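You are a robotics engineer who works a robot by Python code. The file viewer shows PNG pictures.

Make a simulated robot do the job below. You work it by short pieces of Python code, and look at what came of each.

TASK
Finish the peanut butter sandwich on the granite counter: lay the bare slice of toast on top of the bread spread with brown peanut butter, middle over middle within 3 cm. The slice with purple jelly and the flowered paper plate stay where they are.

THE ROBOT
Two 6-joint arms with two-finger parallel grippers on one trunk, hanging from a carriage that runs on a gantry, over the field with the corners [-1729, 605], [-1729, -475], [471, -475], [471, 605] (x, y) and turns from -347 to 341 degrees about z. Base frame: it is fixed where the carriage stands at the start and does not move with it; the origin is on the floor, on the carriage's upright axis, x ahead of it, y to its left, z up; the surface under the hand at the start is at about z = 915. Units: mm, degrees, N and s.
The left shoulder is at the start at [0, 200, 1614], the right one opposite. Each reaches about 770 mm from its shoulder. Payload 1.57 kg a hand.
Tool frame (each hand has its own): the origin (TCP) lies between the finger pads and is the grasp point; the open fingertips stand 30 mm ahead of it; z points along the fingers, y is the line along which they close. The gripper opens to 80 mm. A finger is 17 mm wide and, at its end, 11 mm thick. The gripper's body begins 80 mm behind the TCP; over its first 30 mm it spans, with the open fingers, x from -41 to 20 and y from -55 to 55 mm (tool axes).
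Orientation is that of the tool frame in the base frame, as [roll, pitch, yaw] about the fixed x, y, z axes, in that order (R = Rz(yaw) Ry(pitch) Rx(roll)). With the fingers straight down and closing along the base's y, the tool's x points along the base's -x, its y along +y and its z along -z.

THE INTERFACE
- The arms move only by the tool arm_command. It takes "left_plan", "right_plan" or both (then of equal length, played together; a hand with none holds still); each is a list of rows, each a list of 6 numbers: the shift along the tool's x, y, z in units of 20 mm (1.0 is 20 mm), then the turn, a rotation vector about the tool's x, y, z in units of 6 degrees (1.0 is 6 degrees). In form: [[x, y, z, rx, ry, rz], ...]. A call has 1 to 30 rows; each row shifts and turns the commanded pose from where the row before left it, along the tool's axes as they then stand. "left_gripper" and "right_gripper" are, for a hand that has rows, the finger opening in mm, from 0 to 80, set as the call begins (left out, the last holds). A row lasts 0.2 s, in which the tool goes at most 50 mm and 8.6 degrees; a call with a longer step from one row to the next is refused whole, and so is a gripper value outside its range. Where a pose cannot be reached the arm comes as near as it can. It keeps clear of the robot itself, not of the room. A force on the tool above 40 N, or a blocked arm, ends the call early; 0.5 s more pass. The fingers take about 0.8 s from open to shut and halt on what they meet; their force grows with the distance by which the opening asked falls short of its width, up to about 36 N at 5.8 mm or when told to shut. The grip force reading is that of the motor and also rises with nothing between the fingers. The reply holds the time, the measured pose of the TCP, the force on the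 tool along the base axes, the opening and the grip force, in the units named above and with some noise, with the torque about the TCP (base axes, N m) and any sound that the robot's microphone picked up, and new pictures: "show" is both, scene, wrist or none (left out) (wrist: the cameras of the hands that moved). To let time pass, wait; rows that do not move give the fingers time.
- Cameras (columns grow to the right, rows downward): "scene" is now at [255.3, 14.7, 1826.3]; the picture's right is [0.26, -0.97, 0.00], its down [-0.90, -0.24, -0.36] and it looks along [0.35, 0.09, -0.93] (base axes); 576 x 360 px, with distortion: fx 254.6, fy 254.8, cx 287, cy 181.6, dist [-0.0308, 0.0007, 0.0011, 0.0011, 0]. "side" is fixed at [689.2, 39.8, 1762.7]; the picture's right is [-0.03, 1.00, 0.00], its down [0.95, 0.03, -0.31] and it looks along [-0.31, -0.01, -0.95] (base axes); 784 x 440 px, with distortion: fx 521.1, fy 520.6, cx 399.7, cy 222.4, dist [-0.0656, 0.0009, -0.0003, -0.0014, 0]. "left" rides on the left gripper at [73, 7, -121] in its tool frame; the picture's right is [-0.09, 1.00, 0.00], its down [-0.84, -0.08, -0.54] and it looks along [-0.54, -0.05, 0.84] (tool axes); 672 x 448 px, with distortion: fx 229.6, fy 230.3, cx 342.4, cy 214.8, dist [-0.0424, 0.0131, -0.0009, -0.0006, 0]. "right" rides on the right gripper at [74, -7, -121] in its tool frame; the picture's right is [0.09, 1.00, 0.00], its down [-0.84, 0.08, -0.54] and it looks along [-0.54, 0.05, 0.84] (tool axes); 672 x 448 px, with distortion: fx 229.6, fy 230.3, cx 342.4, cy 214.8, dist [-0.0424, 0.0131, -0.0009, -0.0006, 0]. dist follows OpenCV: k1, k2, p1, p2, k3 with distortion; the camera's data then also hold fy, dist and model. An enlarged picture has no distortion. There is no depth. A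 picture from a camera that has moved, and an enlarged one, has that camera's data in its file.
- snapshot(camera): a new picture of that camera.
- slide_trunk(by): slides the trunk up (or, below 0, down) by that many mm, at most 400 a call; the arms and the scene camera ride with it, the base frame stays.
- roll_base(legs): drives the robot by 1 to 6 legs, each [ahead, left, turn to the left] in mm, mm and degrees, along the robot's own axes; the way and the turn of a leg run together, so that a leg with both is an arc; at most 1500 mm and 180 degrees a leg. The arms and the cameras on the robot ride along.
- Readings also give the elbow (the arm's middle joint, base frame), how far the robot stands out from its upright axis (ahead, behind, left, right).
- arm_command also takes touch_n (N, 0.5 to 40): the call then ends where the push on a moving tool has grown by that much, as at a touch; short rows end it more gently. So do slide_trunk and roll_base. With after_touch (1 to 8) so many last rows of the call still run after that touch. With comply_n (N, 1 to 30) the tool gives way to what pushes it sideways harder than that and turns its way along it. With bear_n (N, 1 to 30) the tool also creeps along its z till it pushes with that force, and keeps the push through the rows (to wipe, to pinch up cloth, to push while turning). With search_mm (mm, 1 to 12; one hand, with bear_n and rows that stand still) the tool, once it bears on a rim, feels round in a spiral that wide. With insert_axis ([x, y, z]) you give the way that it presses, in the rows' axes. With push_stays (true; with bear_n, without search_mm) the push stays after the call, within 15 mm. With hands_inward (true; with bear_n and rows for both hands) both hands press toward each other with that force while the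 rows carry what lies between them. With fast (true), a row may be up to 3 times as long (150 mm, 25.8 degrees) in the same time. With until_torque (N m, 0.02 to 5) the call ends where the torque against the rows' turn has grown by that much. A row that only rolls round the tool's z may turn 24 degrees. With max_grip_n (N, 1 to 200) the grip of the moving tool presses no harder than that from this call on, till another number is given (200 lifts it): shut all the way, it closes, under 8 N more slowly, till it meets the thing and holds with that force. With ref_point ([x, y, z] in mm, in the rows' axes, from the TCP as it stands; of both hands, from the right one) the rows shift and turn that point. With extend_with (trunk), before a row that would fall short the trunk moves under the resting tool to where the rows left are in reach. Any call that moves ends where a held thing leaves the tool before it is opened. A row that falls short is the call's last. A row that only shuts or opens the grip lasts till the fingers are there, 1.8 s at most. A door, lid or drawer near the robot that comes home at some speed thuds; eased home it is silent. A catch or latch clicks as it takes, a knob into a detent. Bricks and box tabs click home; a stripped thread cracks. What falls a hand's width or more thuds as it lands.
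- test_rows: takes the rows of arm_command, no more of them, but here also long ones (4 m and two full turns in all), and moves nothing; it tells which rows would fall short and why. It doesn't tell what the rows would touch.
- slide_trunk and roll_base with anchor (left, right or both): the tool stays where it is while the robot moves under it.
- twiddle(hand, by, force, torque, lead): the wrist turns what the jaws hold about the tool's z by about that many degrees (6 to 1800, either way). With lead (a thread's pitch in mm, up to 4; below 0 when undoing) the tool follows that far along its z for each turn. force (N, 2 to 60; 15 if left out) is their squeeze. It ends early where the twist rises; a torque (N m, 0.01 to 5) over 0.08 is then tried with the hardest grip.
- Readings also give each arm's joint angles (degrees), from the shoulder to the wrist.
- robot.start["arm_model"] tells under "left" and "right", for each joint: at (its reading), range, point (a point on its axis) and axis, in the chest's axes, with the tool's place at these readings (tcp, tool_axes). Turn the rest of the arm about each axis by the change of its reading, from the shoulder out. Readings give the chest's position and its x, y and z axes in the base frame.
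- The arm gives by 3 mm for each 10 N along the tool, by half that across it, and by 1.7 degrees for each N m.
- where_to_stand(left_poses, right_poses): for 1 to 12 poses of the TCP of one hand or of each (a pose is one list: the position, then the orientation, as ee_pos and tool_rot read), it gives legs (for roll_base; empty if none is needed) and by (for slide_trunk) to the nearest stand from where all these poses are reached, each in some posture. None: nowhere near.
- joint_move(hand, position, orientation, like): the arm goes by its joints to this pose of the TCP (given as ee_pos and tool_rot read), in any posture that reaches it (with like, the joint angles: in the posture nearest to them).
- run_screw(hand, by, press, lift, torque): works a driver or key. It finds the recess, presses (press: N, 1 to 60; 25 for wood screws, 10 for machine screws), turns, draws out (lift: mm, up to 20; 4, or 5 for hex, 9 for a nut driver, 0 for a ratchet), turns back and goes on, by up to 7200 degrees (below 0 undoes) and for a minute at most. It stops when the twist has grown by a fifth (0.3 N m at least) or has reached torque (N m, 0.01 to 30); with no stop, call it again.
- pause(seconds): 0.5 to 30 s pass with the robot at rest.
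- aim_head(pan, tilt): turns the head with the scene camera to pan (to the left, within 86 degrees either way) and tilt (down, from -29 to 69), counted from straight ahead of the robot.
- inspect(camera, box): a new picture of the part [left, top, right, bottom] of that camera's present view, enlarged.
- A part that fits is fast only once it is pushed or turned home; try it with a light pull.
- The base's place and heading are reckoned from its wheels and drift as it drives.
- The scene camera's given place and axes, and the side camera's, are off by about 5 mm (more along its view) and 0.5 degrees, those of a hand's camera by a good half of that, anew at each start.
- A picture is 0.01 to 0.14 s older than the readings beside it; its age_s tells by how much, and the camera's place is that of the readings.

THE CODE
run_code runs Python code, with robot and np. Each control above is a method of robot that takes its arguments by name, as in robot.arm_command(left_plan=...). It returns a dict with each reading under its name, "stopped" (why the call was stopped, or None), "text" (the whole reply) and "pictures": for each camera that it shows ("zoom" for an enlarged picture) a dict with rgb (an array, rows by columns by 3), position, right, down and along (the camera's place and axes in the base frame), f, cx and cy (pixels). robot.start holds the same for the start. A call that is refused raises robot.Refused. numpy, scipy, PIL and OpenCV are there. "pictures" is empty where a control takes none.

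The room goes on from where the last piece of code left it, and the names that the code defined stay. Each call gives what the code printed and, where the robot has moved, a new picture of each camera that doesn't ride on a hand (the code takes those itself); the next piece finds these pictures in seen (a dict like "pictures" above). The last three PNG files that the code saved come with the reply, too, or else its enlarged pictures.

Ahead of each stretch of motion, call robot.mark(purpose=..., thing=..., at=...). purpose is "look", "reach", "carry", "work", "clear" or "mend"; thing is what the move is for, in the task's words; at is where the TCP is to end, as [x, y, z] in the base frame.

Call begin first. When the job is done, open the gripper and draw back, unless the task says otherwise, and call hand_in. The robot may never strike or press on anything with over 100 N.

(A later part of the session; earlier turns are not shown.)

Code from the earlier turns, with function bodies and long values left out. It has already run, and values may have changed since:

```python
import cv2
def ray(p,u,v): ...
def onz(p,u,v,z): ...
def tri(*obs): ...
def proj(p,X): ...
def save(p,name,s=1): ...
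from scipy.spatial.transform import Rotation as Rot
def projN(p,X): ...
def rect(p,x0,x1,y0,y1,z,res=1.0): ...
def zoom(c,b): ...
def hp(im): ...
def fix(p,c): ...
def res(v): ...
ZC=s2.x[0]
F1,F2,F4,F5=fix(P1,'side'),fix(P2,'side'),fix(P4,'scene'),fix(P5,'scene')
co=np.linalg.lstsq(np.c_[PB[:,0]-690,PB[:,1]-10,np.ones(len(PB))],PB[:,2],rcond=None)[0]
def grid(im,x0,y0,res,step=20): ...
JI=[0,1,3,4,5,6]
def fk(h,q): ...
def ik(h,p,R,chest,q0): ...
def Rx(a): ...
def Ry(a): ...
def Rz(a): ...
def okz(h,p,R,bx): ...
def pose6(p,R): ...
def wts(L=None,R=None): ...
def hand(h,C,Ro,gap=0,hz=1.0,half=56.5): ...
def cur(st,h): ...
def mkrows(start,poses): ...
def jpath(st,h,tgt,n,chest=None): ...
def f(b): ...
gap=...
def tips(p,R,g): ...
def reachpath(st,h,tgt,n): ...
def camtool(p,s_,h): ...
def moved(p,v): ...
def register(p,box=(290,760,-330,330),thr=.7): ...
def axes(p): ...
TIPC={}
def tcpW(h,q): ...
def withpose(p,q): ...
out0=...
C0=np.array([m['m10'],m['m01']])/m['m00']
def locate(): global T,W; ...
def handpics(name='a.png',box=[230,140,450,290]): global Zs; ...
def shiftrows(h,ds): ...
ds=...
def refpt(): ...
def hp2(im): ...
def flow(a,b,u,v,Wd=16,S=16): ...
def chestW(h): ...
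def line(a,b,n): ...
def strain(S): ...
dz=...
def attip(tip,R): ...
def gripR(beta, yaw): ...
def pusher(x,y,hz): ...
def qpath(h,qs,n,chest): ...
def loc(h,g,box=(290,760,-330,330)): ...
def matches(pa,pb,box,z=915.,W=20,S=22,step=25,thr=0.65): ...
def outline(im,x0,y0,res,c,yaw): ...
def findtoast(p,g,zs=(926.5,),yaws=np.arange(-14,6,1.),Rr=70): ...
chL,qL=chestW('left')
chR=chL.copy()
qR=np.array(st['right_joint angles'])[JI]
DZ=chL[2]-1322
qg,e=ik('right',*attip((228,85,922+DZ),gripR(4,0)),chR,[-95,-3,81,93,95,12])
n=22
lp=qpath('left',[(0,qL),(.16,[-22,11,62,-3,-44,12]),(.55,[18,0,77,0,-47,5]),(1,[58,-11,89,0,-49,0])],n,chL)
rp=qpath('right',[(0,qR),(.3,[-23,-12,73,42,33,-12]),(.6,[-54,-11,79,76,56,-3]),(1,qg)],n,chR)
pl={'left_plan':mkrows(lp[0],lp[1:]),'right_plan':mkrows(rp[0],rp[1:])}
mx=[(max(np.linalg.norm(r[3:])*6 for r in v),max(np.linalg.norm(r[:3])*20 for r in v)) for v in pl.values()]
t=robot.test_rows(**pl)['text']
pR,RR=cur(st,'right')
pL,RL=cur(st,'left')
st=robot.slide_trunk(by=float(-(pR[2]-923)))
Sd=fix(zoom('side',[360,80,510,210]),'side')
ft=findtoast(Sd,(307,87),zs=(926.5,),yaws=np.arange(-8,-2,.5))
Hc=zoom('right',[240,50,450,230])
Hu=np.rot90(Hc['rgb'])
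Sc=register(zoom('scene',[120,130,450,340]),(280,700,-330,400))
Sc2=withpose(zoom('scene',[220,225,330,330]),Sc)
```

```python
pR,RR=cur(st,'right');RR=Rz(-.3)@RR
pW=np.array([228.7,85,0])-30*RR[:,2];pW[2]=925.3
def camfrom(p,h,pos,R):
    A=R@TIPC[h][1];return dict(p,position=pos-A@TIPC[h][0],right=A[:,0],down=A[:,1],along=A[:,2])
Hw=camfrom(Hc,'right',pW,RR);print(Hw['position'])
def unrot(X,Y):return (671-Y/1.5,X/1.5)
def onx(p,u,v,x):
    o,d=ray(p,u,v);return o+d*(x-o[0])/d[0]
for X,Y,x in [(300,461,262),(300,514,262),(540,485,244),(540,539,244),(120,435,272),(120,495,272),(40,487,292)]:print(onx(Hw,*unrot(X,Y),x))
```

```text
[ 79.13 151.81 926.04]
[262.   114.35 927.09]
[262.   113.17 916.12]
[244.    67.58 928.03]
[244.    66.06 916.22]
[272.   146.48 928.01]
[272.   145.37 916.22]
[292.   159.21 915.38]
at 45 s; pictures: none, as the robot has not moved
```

```python
Gp=attip((285.8,86,922.3),gripR(0.7,0.3))
pl={'right_plan':mkrows((pW,RR),line((pW,RR),Gp,6))}
t=robot.test_rows(**pl)['text'];print(t);assert 'every row' in t
robot.mark(purpose='reach',thing='bare slice of toast',at=[float(v) for v in Gp[0]])
st=robot.arm_command(**pl,right_gripper=32)
def short(st):print({k:v for k,v in st.items() if k.startswith('right') or k in('stopped','time')})
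short(st)
Sd=fix(zoom('side',[360,80,510,210]),'side');Sc2=withpose(zoom('scene',[220,225,330,330]),Sc)
ft2=findtoast(Sd,(307,87),zs=(926.5,),yaws=np.arange(-8,-2,.5));print(ft2)
save(np.hstack([outline(grid(rect(p,200,380,-10,170,926.5,.25),200,-10,.25),200,-10,.25,ft[1],ft[2]) for p in (Sd,Sc2)]),'b.png')
def handview(name='a.png',box=[220,40,460,260]):
    global Hc
    Hc=zoom('right',box);save(np.clip(np.rot90(Hc['rgb'])*1.5,0,255).astype(np.uint8).copy(),name,1.5)
handview()
assert st['stopped'] is None and np.linalg.norm(ft2[1]-ft[1])<3 and np.linalg.norm(st['right_wrist_force'])<3
st=robot.arm_command(right_plan=[[0]*6],right_gripper=0,max_grip_n=8);print(st['text'])
handview('c.png')
```

```text
every row is in reach
{'stopped': None, 'time': 46.5, 'right_ee_pos': [255.9, 86.8, 919.2], 'right_tool_rot': [90.8, 0.3, 90.3], 'right_wrist_force': [0.1, -0.2, 0.2], 'right_ft_torque': [-0.01, 0.02, 0.04], 'right_finger_gap': 31.8, 'right_gripper_force': 0.0, 'right_joint angles': [-89.3, -0.1, 0.0, 73.7, 90.6, 89.3, 16.1], 'right_elbow': [32.1, -132.1, 1020.3], "right joints allow a turn about the tool's z of": [150.0, -180.0]}
(0.55, array([307.47,  87.76]), -5.0, 926.5)
time: 48.4
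left_ee_pos: [187.2, 497.7, 741.5]
left_tool_rot: [179.9, 28.6, -121.4]
left_wrist_force: [0.6, 0.7, -0.6]
left_mean force: [-0.05, -0.04, 0.15]
left_ft_torque: [0.0, 0.0, -0.02]
left_finger_gap: 41.6
left_gripper_force: 0.1
left_joint angles: [58.1, -10.7, 0.0, 88.6, 0.0, -49.2, 0.0]
left_elbow: [14.6, 216.0, 1018.1]
right_ee_pos: [255.8, 85.5, 920.8]
right_tool_rot: [90.3, 0.2, 90.3]
right_wrist_force: [0.3, 0.2, 1.5]
right_mean force: [-0.08, -0.06, 0.49]
right_ft_torque: [0.02, -0.11, -0.02]
right_finger_gap: 8.9
right_gripper_force: 6.9
right_joint angles: [-89.5, 0.0, 0.0, 73.3, 90.3, 89.5, 16.6]
right_elbow: [32.1, -132.1, 1020.3]
right joints allow a turn about the tool's z of: [150.0, -180.0]
trunk travel left (down, up): [-323.0, 313.0]
robot x, y, heading: [29.9, 36.3, 0.7]
stands out: [290.0, 94.0, 495.0, 263.0]
chest position: [29.2, 36.4, 1324.4]
chest axes: [[1.0, 0.0074, 0.0], [-0.0074, 1.0, 0.0], [0.0, 0.0, 1.0]]
head pan, tilt: [14.9, 68.8]
at 48 s; pictures: scene, side, b.png, a.png, c.png
```

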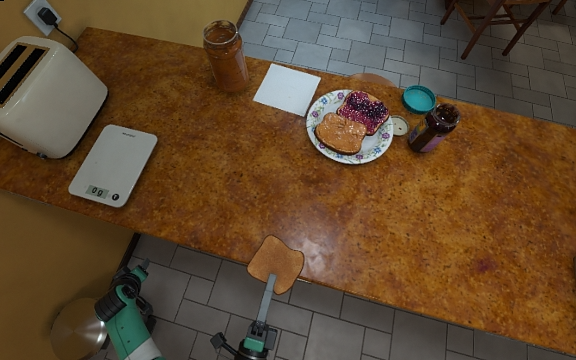

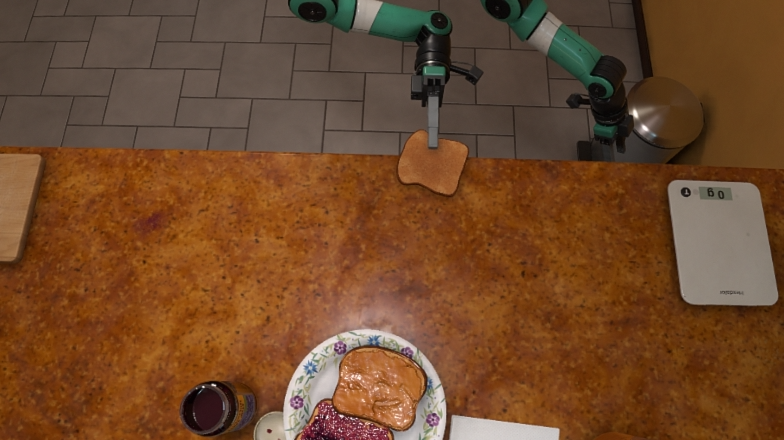

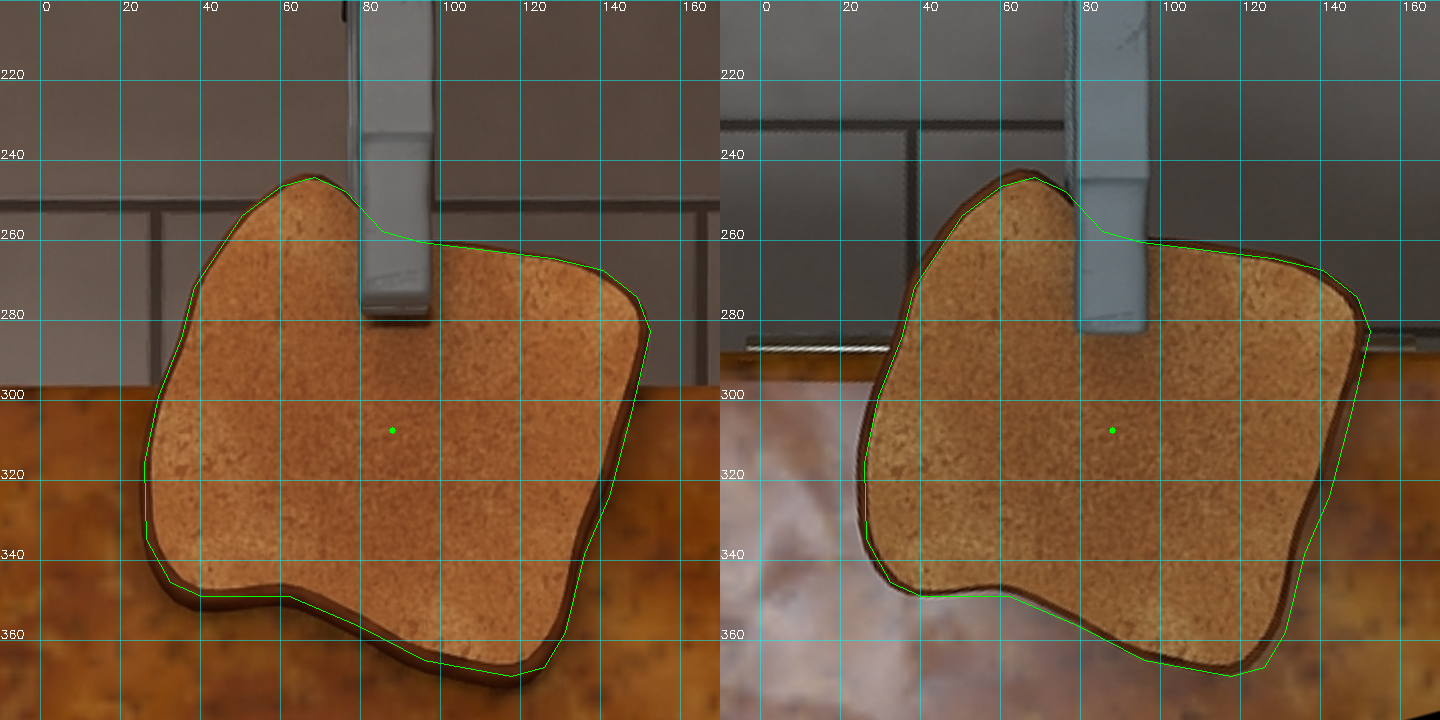

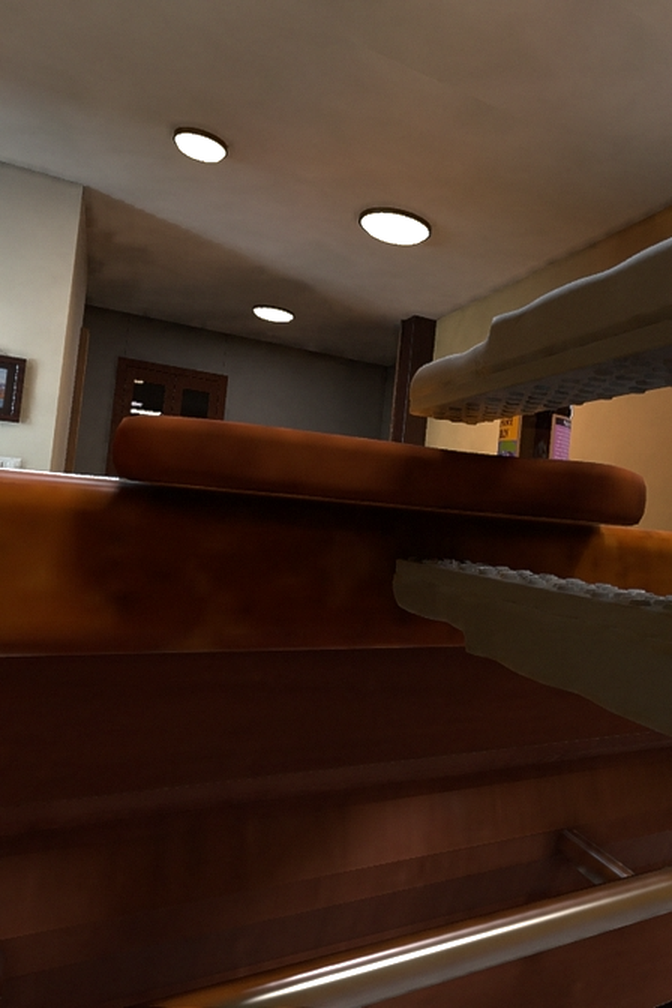

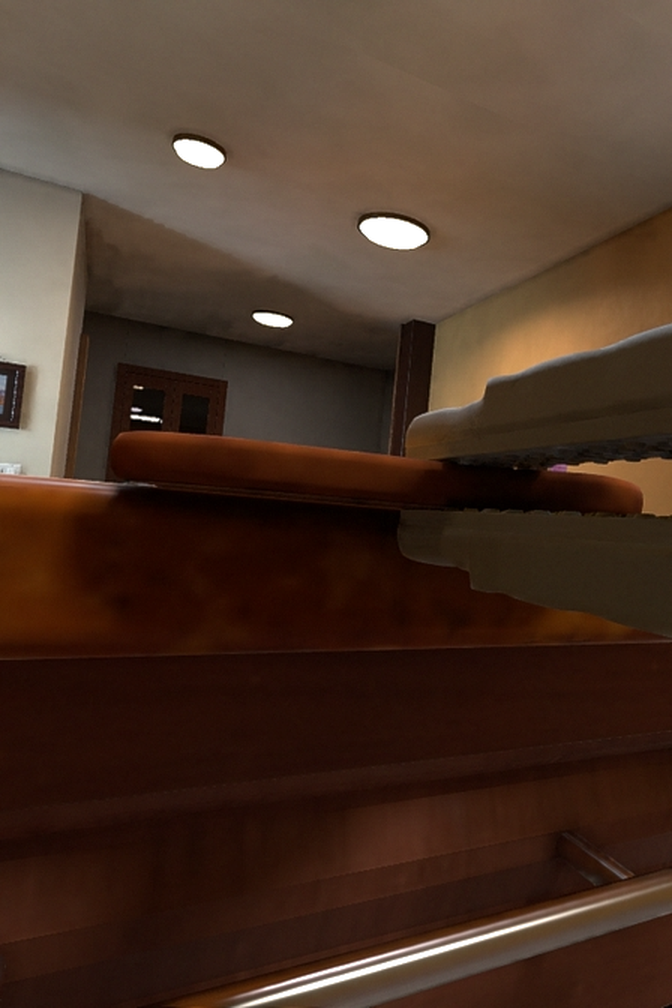

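```python
G1=(Gp[0]+[0,0,12],Gp[1])
robot.mark(purpose='carry',thing='bare slice of toast',at=[637.,8.,966.])
st=robot.arm_command(right_plan=mkrows(Gp,line(Gp,G1,3)),right_gripper=5);short(st)
handview();Sd=fix(zoom('side',[360,80,510,210]),'side');print(findtoast(Sd,(307,87),zs=(938,),yaws=np.arange(-8,-2,.5)));save(Sd,'b.png')
```

```text
{'stopped': None, 'time': 49.5, 'right_ee_pos': [257.7, 85.7, 933.0], 'right_tool_rot': [90.7, 0.2, 90.3], 'right_wrist_force': [-0.1, -0.6, 0.6], 'right_ft_torque': [0.0, 0.02, 0.01], 'right_finger_gap': 8.8, 'right_gripper_force': 6.6, 'right_joint angles': [-89.3, -1.3, 0.0, 78.6, 90.6, 89.2, 12.5], 'right_elbow': [32.6, -137.9, 1022.1], "right joints allow a turn about the tool's z of": [160.0, -180.0]}
(0.7, array([309.46,  87.59]), -5.0, 938)
at 49 s; pictures: scene, side, a.png, b.png
```

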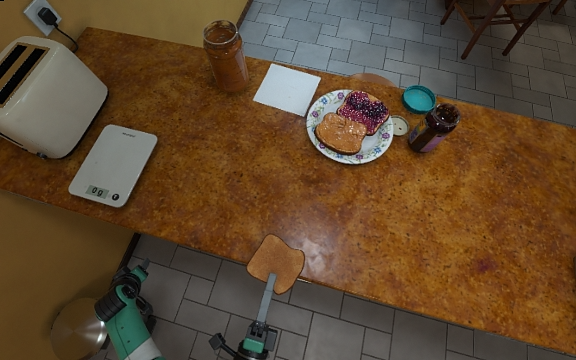

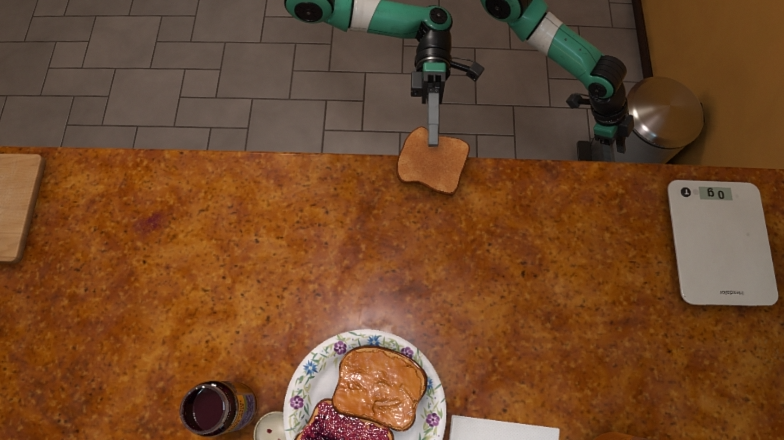

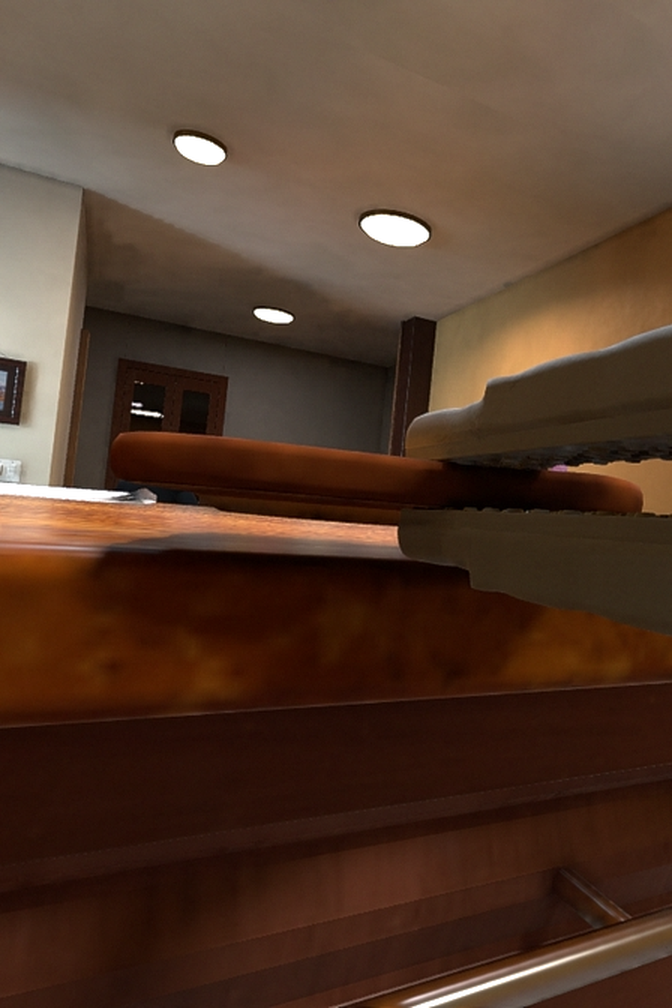

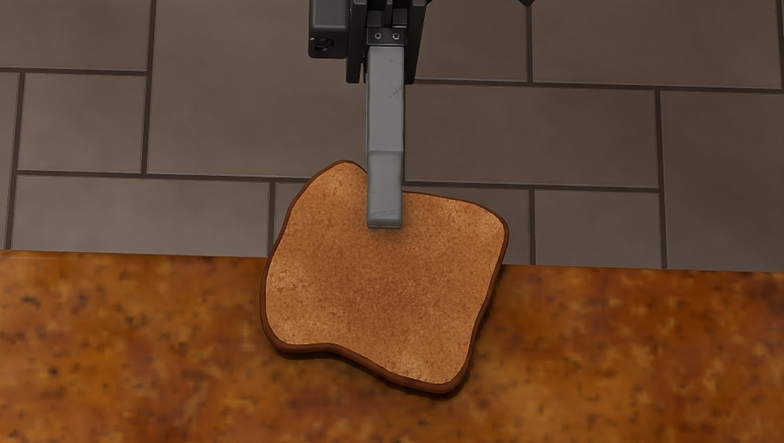

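```python
pbo=np.array([(626,0),(628,-20),(635,-38),(652,-52),(680,-52),(705,-60),(718,-59),(727,-50),(731,-20),(737,8),(747,33),(750,48),(745,60),(730,67),(712,69),(690,81),(668,82),(650,66),(636,42),(628,18)],np.float32)
m=cv2.moments(pbo);PBC=np.array([m['m10'],m['m01']])/m['m00'];print('PB middle',PBC)
def zpb(P):return 932.7+co[0]*(P[...,0]-690)+co[1]*(P[...,1]-10)
# toast outline in the tool frame (underside)
gp=attip((284.0,86.3,921.8),gripR(.7,.3))
o2=(out0-C0)@Rz(-5)[:2,:2].T+[307.5,87.8]
TO=(np.c_[o2,np.full(len(o2),916.4)]-gp[0])@gp[1];TCOM=(np.array([307.5,87.8,916.4])-gp[0])@gp[1]
Rpl=Rx(3.5)@gripR(26,0)
far=TO[:,2].argmax();want=np.r_[PBC+[-3,0]+(o2[far]-[307.5,87.8]),0]
p=want-Rpl@TO[far];Pw=p+TO@Rpl.T;p[2]+=(zpb(Pw)-Pw[:,2]).max()+1.0
Gplace=(p,Rpl);print('place',p,'tip',p+30*Rpl[:,2],'com',p+Rpl@TCOM)
Gh=(p+[0,0,12],Rpl)
from scipy.interpolate import PchipInterpolator
k=[0,.12,.25,.45,.8,1]
f_=PchipInterpolator(k,np.array([G1[0],G1[0]+[6,0,30],[305,78,994],[405,56,1010],[590,17,1012],Gh[0]]))
rv=Rot.from_matrix(Rpl@G1[1].T).as_rotvec();path=[];n=20
for t in np.arange(1,n+1)/n:
    u=.4*t+.6*(3*t*t-2*t**3);path.append((f_(u),Rot.from_rotvec(rv*u).as_matrix()@G1[1]))
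chR=np.array([27.5,38,1325.]);q=np.array(st['right_joint angles'])[JI]
for a,R in path:
    q,e=ik('right',a,R,chR,q);b_=a+R@np.array([0,-55,-80]);w=a-225*R[:,2];print(a,'body',b_[[0,2]],'wrist',w[[0,2]],q.round(),round(e,1))
    assert b_[0]<275 or b_[2]>ZC+20
pl={'right_plan':mkrows(G1,path)};t=robot.test_rows(**pl)['text'];print(t);assert 'every row' in t
robot.mark(purpose='carry',thing='bare slice of toast',at=[float(v) for v in Gplace[0]])
st=robot.arm_command(**pl);short(st);print(np.array(pose6(*Gh)))
handview();Sd=fix(zoom('side',[280,310,460,440]),'side');save(Sd,'b.png');Sc3=withpose(zoom('scene',[295,80,405,175]),Sc);save(Sc3,'c.png',1.5)
```

```text
PB middle [686.03  11.11]
place [642.87   6.79 982.09] tip [669.84   7.6  968.96] com [688.78   9.88 954.14]
[256.1   85.84 940.98] body [174.86 887.84] wrist [ 31.17 946.15] [-89.  -2.  82.  91.  89.  10.] 0.0
[257.34  85.84 949.23] body [175.35 897.25] wrist [ 32.5  957.62] [-89.  -3.  86.  92.  88.   7.] 0.0
[259.89  85.84 959.01] body [177.   908.48] wrist [ 35.23 971.33] [-88.  -4.  90.  93.  88.   4.] 0.0
[265.27  85.47 970.23] body [181.37 921.39] wrist [ 40.91 987.1 ] [-87.  -4.  94.  94.  86.   0.] 0.0
[281.8   82.52 983.34] body [196.81 936.41] wrist [  57.88 1005.29] [-83.  -5.  99.  96.  83.  -5.] 0.0
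[304.84  78.03 993.95] body [218.73 949.13] wrist [  81.53 1021.41] [-77.  -5. 103.  99.  78.  -9.] 0.0
[ 331.25   72.5  1000.8 ] body [243.99 958.26] wrist [ 108.74 1034.11] [-71.  -5. 106. 103.  73. -14.] 0.0
[ 363.23   65.32 1006.47] body [274.84 966.34] wrist [ 141.72 1045.86] [-63.  -3. 107. 108.  66. -19.] 0.0
[ 397.31   57.68 1009.73] body [307.81 972.11] wrist [ 176.99 1055.34] [-55.  -1. 107. 114.  61. -25.] 0.0
[ 431.98   50.19 1010.54] body [341.45 975.5 ] wrist [ 213.07 1062.43] [-48.   2. 105. 120.  56. -30.] 0.0
[ 469.6    42.14 1011.11] body [378.1  978.68] wrist [ 252.26 1069.24] [-42.   6. 102. 127.  52. -36.] 0.0
[ 507.16   34.16 1011.53] body [414.77 981.7 ] wrist [ 291.55 1075.76] [-36.  11.  97. 133.  49. -41.] 0.0
[ 541.62   26.91 1011.81] body [448.46 984.53] wrist [ 327.86 1081.92] [-32.  17.  91. 138.  46. -45.] 0.0
[ 570.5    20.93 1011.96] body [476.65 987.14] wrist [ 358.65 1087.64] [-28.  21.  85. 142.  45. -49.] 0.0
[ 592.13   16.58 1011.97] body [497.69 989.47] wrist [ 382.21 1092.84] [-26.  25.  80. 145.  43. -51.] 0.0
[ 608.63   13.31 1009.87] body [513.71 989.52] wrist [ 400.61 1095.46] [-24.  28.  75. 147.  42. -52.] 0.0
[ 621.73   10.75 1005.78] body [526.41 987.36] wrist [ 415.49 1095.56] [-23.  31.  70. 148.  41. -53.] 0.0
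[ 631.55    8.86 1001.22] body [535.93 984.47] wrist [ 426.91 1094.58] [-22.  33.  66. 149.  39. -53.] 0.0
[638.44   7.58 997.15] body [542.59 981.78] wrist [ 435.16 1093.43] [-22.  35.  62. 150.  38. -53.] 0.0
[642.87   6.79 994.09] body [546.86 979.75] wrist [ 440.64 1092.54] [-21.  36.  60. 150.  37. -52.] 0.0
every row is in reach
{'stopped': None, 'time': 53.9, 'right_ee_pos': [644.7, 7.2, 993.3], 'right_tool_rot': [115.7, -3.5, 90.0], 'right_wrist_force': [-0.1, 0.3, 0.6], 'right_ft_torque': [-0.02, 0.0, -0.01], 'right_finger_gap': 8.8, 'right_gripper_force': 6.1, 'right_joint angles': [-21.4, 36.2, 0.0, 59.9, 149.3, 37.3, -51.9], 'right_elbow': [223.3, -85.8, 1101.3], "right joints allow a turn about the tool's z of": [220.0, -120.0]}
[642.87   6.79 994.09 116.    -3.5   90.  ]
at 54 s; pictures: scene, side, a.png, b.png, c.png
```

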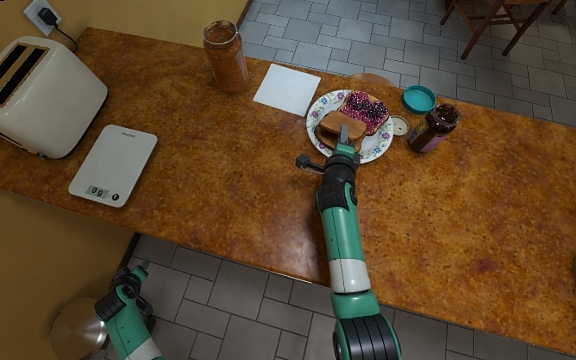

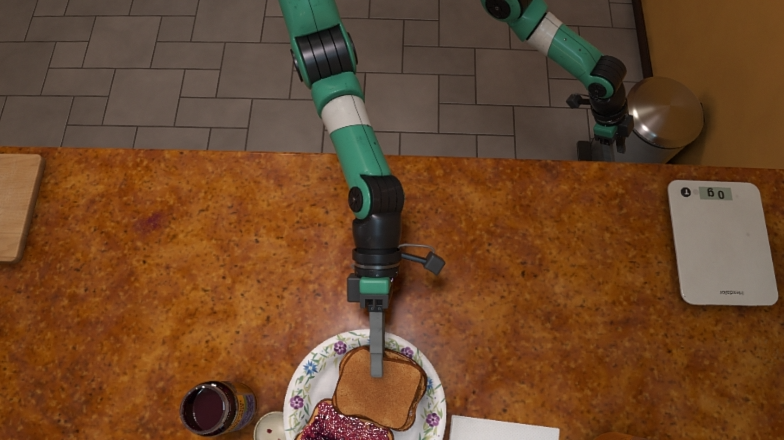

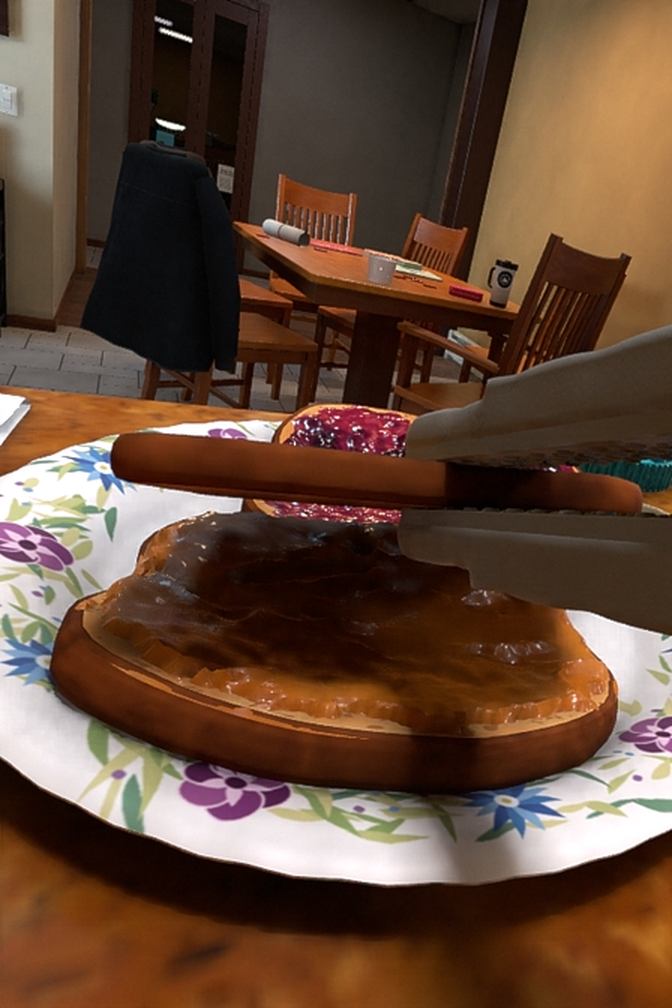

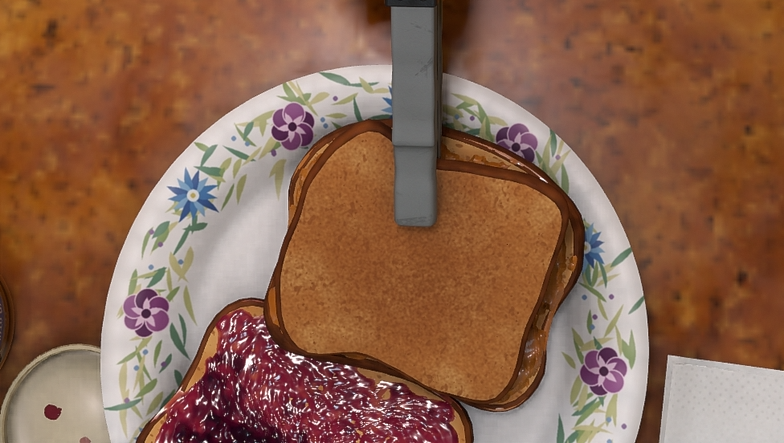

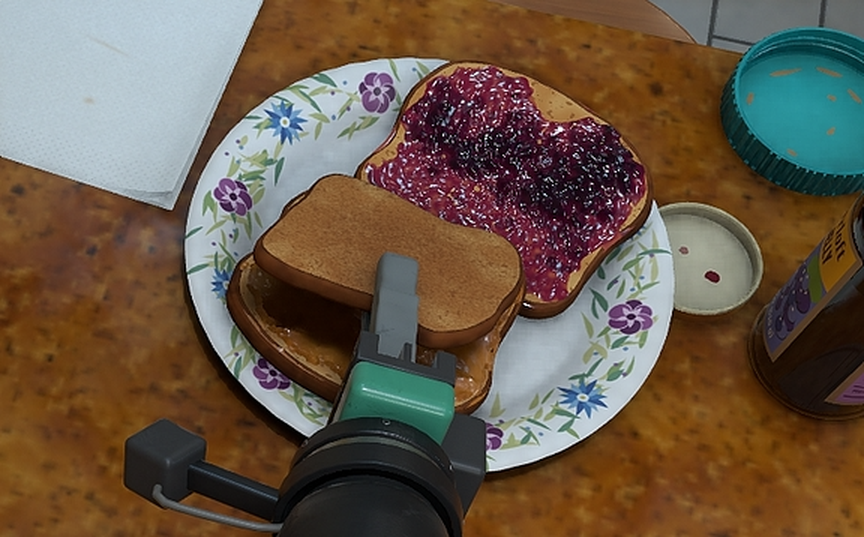

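```python
X,e=tri((Sd,490,402),(Sc3,333/1.5,176/1.5));print(X,e,'gap',X[2]-8-zpb(X))
X2,e=tri((Sd,291,343),(Sc3,508/1.5,243/1.5));print(X2,e,'gap',X2[2]-8-zpb(X2))
Hw=camfrom(Hc,'right',*Gh)
fl=[((516,143),(233,788)),((604,371),(20,547))]
for a,b_ in fl:print(tri((Sd,*a),(Hw,*unrot(*b_))))
gap=X[2]-8-zpb(X);assert 9<gap<18
T['right']=Gh
dz=float(min(gap,13.5))
ds=[np.array([0,1.0,-dz])*a for a in (.25,.3,.2,.1,.08,.07)]
st=robot.arm_command(right_plan=shiftrows('right',ds),touch_n=2);short(st)
handview();Sd=fix(zoom('side',[280,310,460,440]),'side');save(Sd,'b.png');Sc3=withpose(zoom('scene',[295,80,405,175]),Sc);save(Sc3,'c.png',1.5)
```

```text
[745.77  43.43 945.11] [1.1, 1.1] gap 8.419157184751953
[723.73 -45.87 952.47] [0.3, 0.3] gap 18.92570105527841
(array([634.41,  50.99, 933.35]), [0.1, 0.1])
(array([732.38,  93.23, 929.69]), [0.1, 0.1])
Traceback (most recent call last):
  File "code45", line 6, in <module>
    gap=X[2]-8-zpb(X);assert 9<gap<18
                             ^^^^^^^^
AssertionError
at 54 s; pictures: none, as the robot has not moved
```

```python
T['right']=Gh
ds=[np.array([0,1.0,-10.5])*a for a in (.28,.32,.2,.12,.08)]
robot.mark(purpose='carry',thing='bare slice of toast',at=[float(v) for v in Gh[0]+[0,1,-10.5]])
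st=robot.arm_command(right_plan=shiftrows('right',ds),touch_n=2);short(st)
def views():
    global Sd,Sc3
    handview();Sd=fix(zoom('side',[280,310,460,440]),'side');save(Sd,'b.png');Sc3=withpose(zoom('scene',[295,80,405,175]),Sc);save(Sc3,'c.png',1.5)
views()
```

```text
{'stopped': "stopped in row 5 (right hand): the force on the tool changed by as much as was asked; the commanded pose now lies on the row's line, as far along as the tool got", 'time': 55.3, 'right_ee_pos': [643.9, 9.1, 985.8], 'right_tool_rot': [115.6, -3.5, 90.0], 'right_wrist_force': [-0.6, 0.3, 0.5], 'right_ft_torque': [-0.02, -0.03, 0.01], 'right_finger_gap': 8.9, 'right_gripper_force': 6.6, 'right_joint angles': [-21.4, 36.0, 0.0, 58.4, 148.1, 35.8, -50.4], 'right_elbow': [220.3, -85.7, 1099.9], "right joints allow a turn about the tool's z of": [220.0, -120.0]}
at 55 s; pictures: scene, side, a.png, b.png, c.png
```

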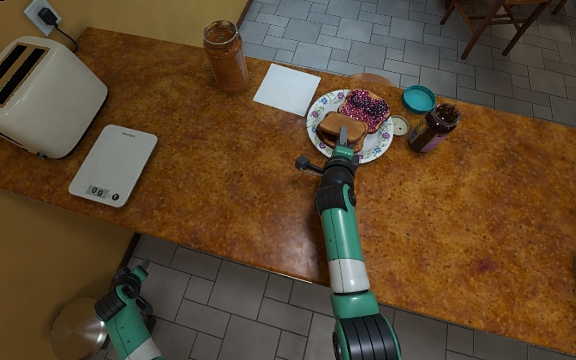

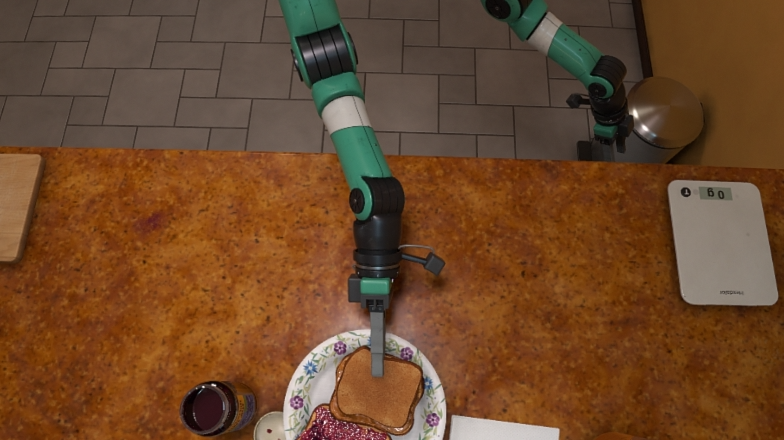

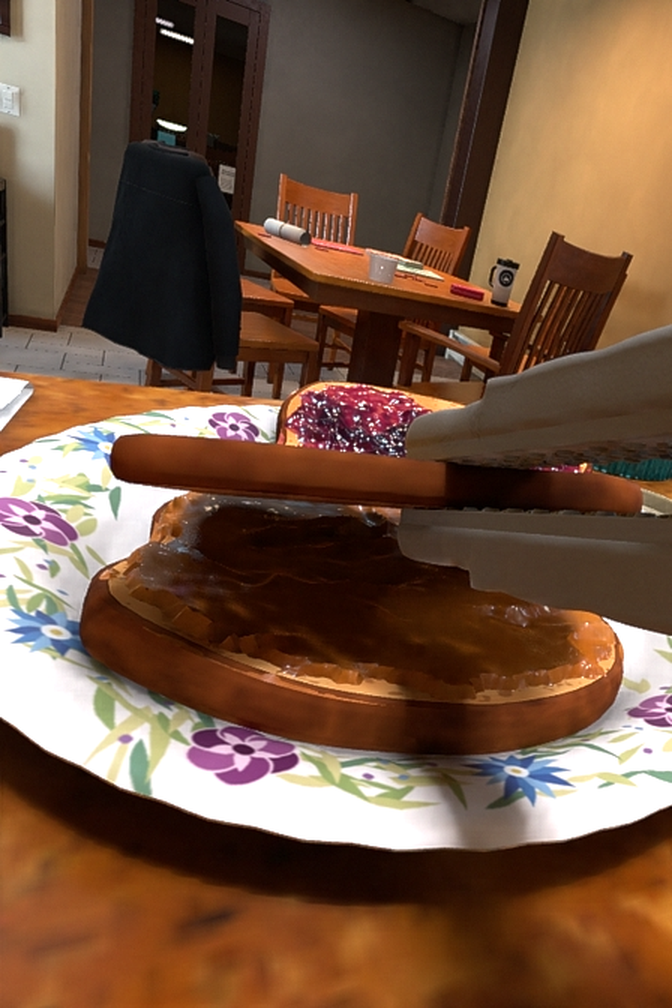

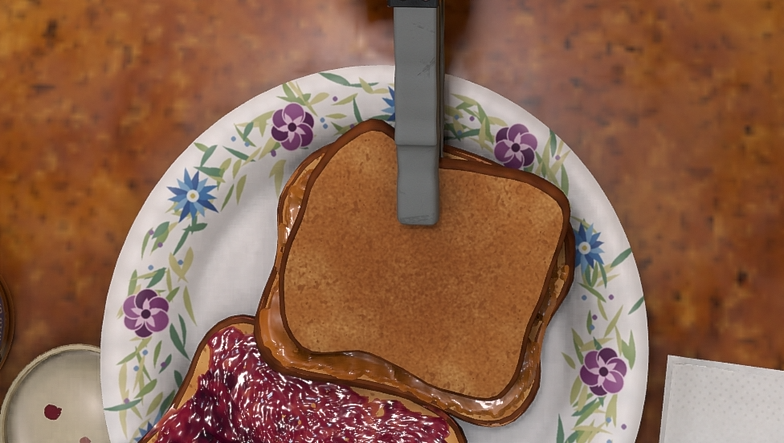

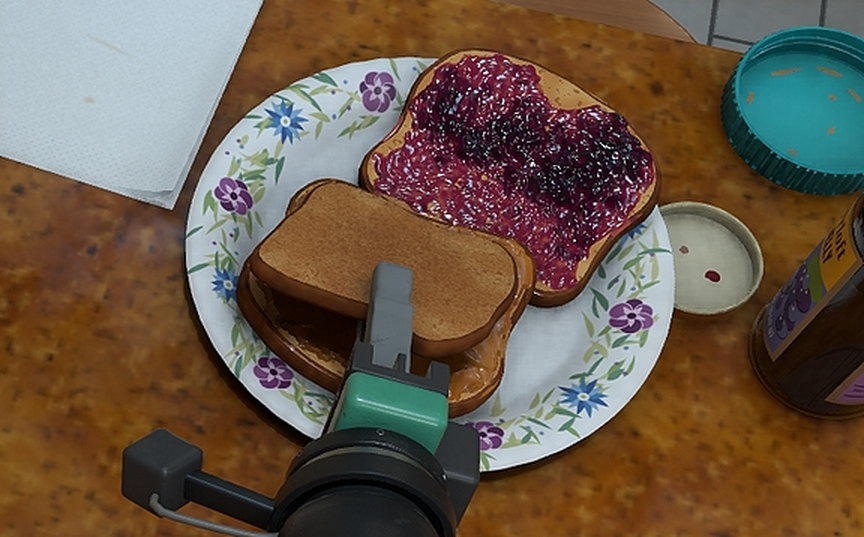

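```python
robot.mark(purpose='carry',thing='bare slice of toast',at=[651.,6.,986.])
st=robot.arm_command(right_plan=shiftrows('right',[np.array([3.5,-1.5,.2])]*2));short(st)
robot.mark(purpose='clear',thing='bare slice of toast',at=[651.,6.,986.])
st=robot.arm_command(right_plan=[[0]*6],right_gripper=32);short(st)
views()
```

```text
{'stopped': None, 'time': 56.1, 'right_ee_pos': [651.0, 4.5, 985.6], 'right_tool_rot': [115.6, -3.5, 90.0], 'right_wrist_force': [-0.9, -0.4, 0.4], 'right_ft_torque': [0.01, -0.04, 0.0], 'right_finger_gap': 8.8, 'right_gripper_force': 6.2, 'right_joint angles': [-20.7, 37.7, 0.0, 55.3, 147.9, 34.3, -50.1], 'right_elbow': [227.9, -86.3, 1104.2], "right joints allow a turn about the tool's z of": [220.0, -120.0]}
{'stopped': None, 'time': 56.9, 'right_ee_pos': [651.6, 3.0, 985.0], 'right_tool_rot': [115.7, -3.5, 90.0], 'right_wrist_force': [0.2, -0.3, -1.2], 'right_mean force': [-1.02, 0.12, 0.28], 'right_ft_torque': [0.03, -0.01, 0.0], 'right_finger_gap': 32.0, 'right_gripper_force': 0.0, 'right_joint angles': [-20.6, 37.6, 0.0, 55.4, 148.2, 34.3, -50.4], 'right_elbow': [227.3, -89.0, 1104.0], "right joints allow a turn about the tool's z of": [220.0, -120.0]}
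at 57 s; pictures: scene, side, a.png, b.png, c.png
```

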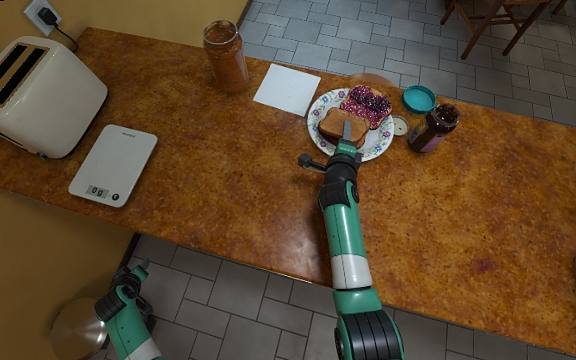

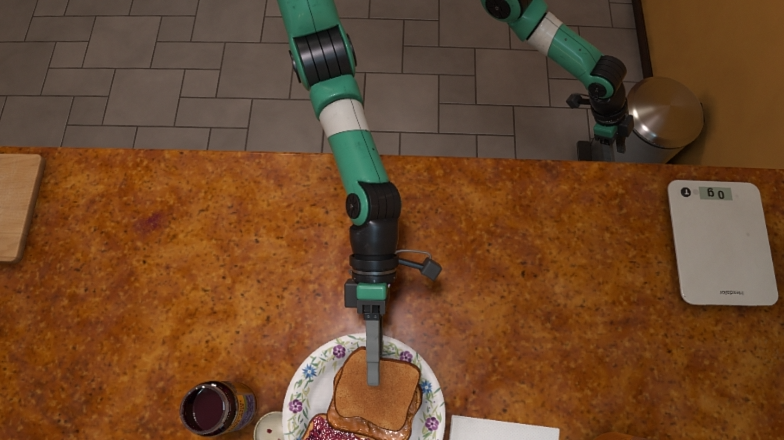

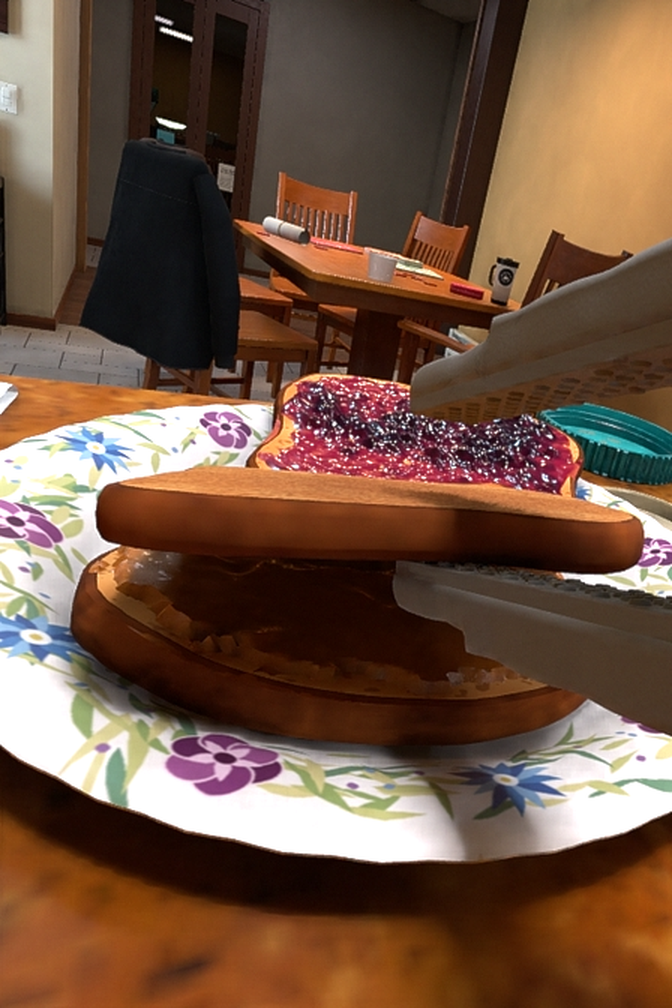

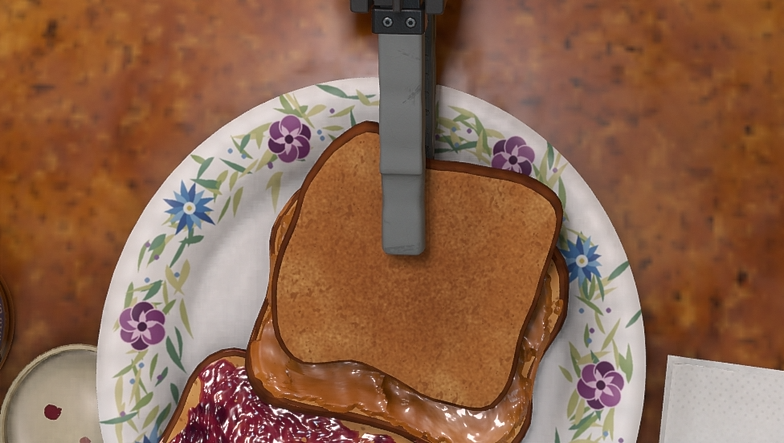

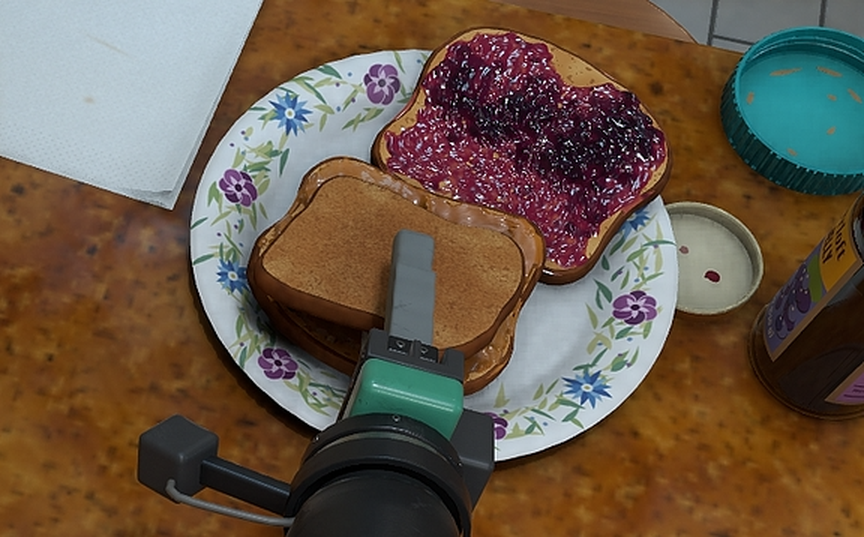

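```python
Scn=register(zoom('scene',[120,90,500,340]),(280,760,-380,400))
def scz():return withpose(zoom('scene',[298,76,404,170]),Scn)
Sn=scz()
def pbdraw(im,x0,y0,res,d=(0,0),yaw=0,col=(255,255,0)):
    pts=(pbo-PBC)@Rz(yaw)[:2,:2].T+PBC+d;c=PBC+d
    cv2.polylines(im,[np.c_[(pts[:,1]-y0)/res,(pts[:,0]-x0)/res].round().astype(np.int32)],True,col,1);cv2.circle(im,(int((c[1]-y0)/res),int((c[0]-x0)/res)),3,col,-1);return im
def track(p0,p1,c,z0,z1,Wd=14,S=40,res=.4):
    a=hp(rect(p0,c[0]-Wd,c[0]+Wd,c[1]-Wd,c[1]+Wd,z0,res));b_=hp(rect(p1,c[0]-Wd-S,c[0]+Wd+S,c[1]-Wd-S,c[1]+Wd+S,z1,res))
    m=cv2.matchTemplate(b_,a,cv2.TM_CCOEFF_NORMED);k=np.unravel_index(m.argmax(),m.shape);return np.array(k)*res-S,round(float(m[k]),2)
for c_ in [(662,-98),(714,-115),(732,92)]:print('plate',track(F2,Sd,c_,928.5,928.5),track(F5,Sn,c_,928.5,928.5))
for c_ in [(770,15),(750,-60),(820,-20),(800,-90)]:print('jelly',track(F5,Sn,c_,935,935))
save(np.hstack([pbdraw(grid(rect(p,600,890,-150,120,934,.4),600,-150,.4),600,-150,.4) for p in (F5,Sn)]),'a.png')
Sd2=fix(zoom('side',[315,338,445,440]),'side')
save(pbdraw(grid(rect(Sd2,610,790,-90,100,934,.22),610,-90,.22),610,-90,.22),'b.png')
handview('c.png',[270,50,390,260])
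```

```text
n 1856 med 0.02 corr [-3.96 -0.35 10.69  0.02  0.27 -0.13]
plate (array([ 5.6, -1.2]), 0.98) (array([ 6.4, -1.6]), 0.91)
plate (array([ 5.6, -1.2]), 0.99) (array([ 6.4, -1.6]), 0.92)
plate (array([ 6. , -1.2]), 0.98) (array([ 6.8, -1.2]), 0.92)
jelly (array([22. , -5.6]), 0.74)
jelly (array([23.2, -6. ]), 0.6)
jelly (array([26.8, -8.4]), 0.23)
jelly (array([27.6, -8.8]), 0.47)
at 57 s; pictures: a.png, b.png, c.png
```

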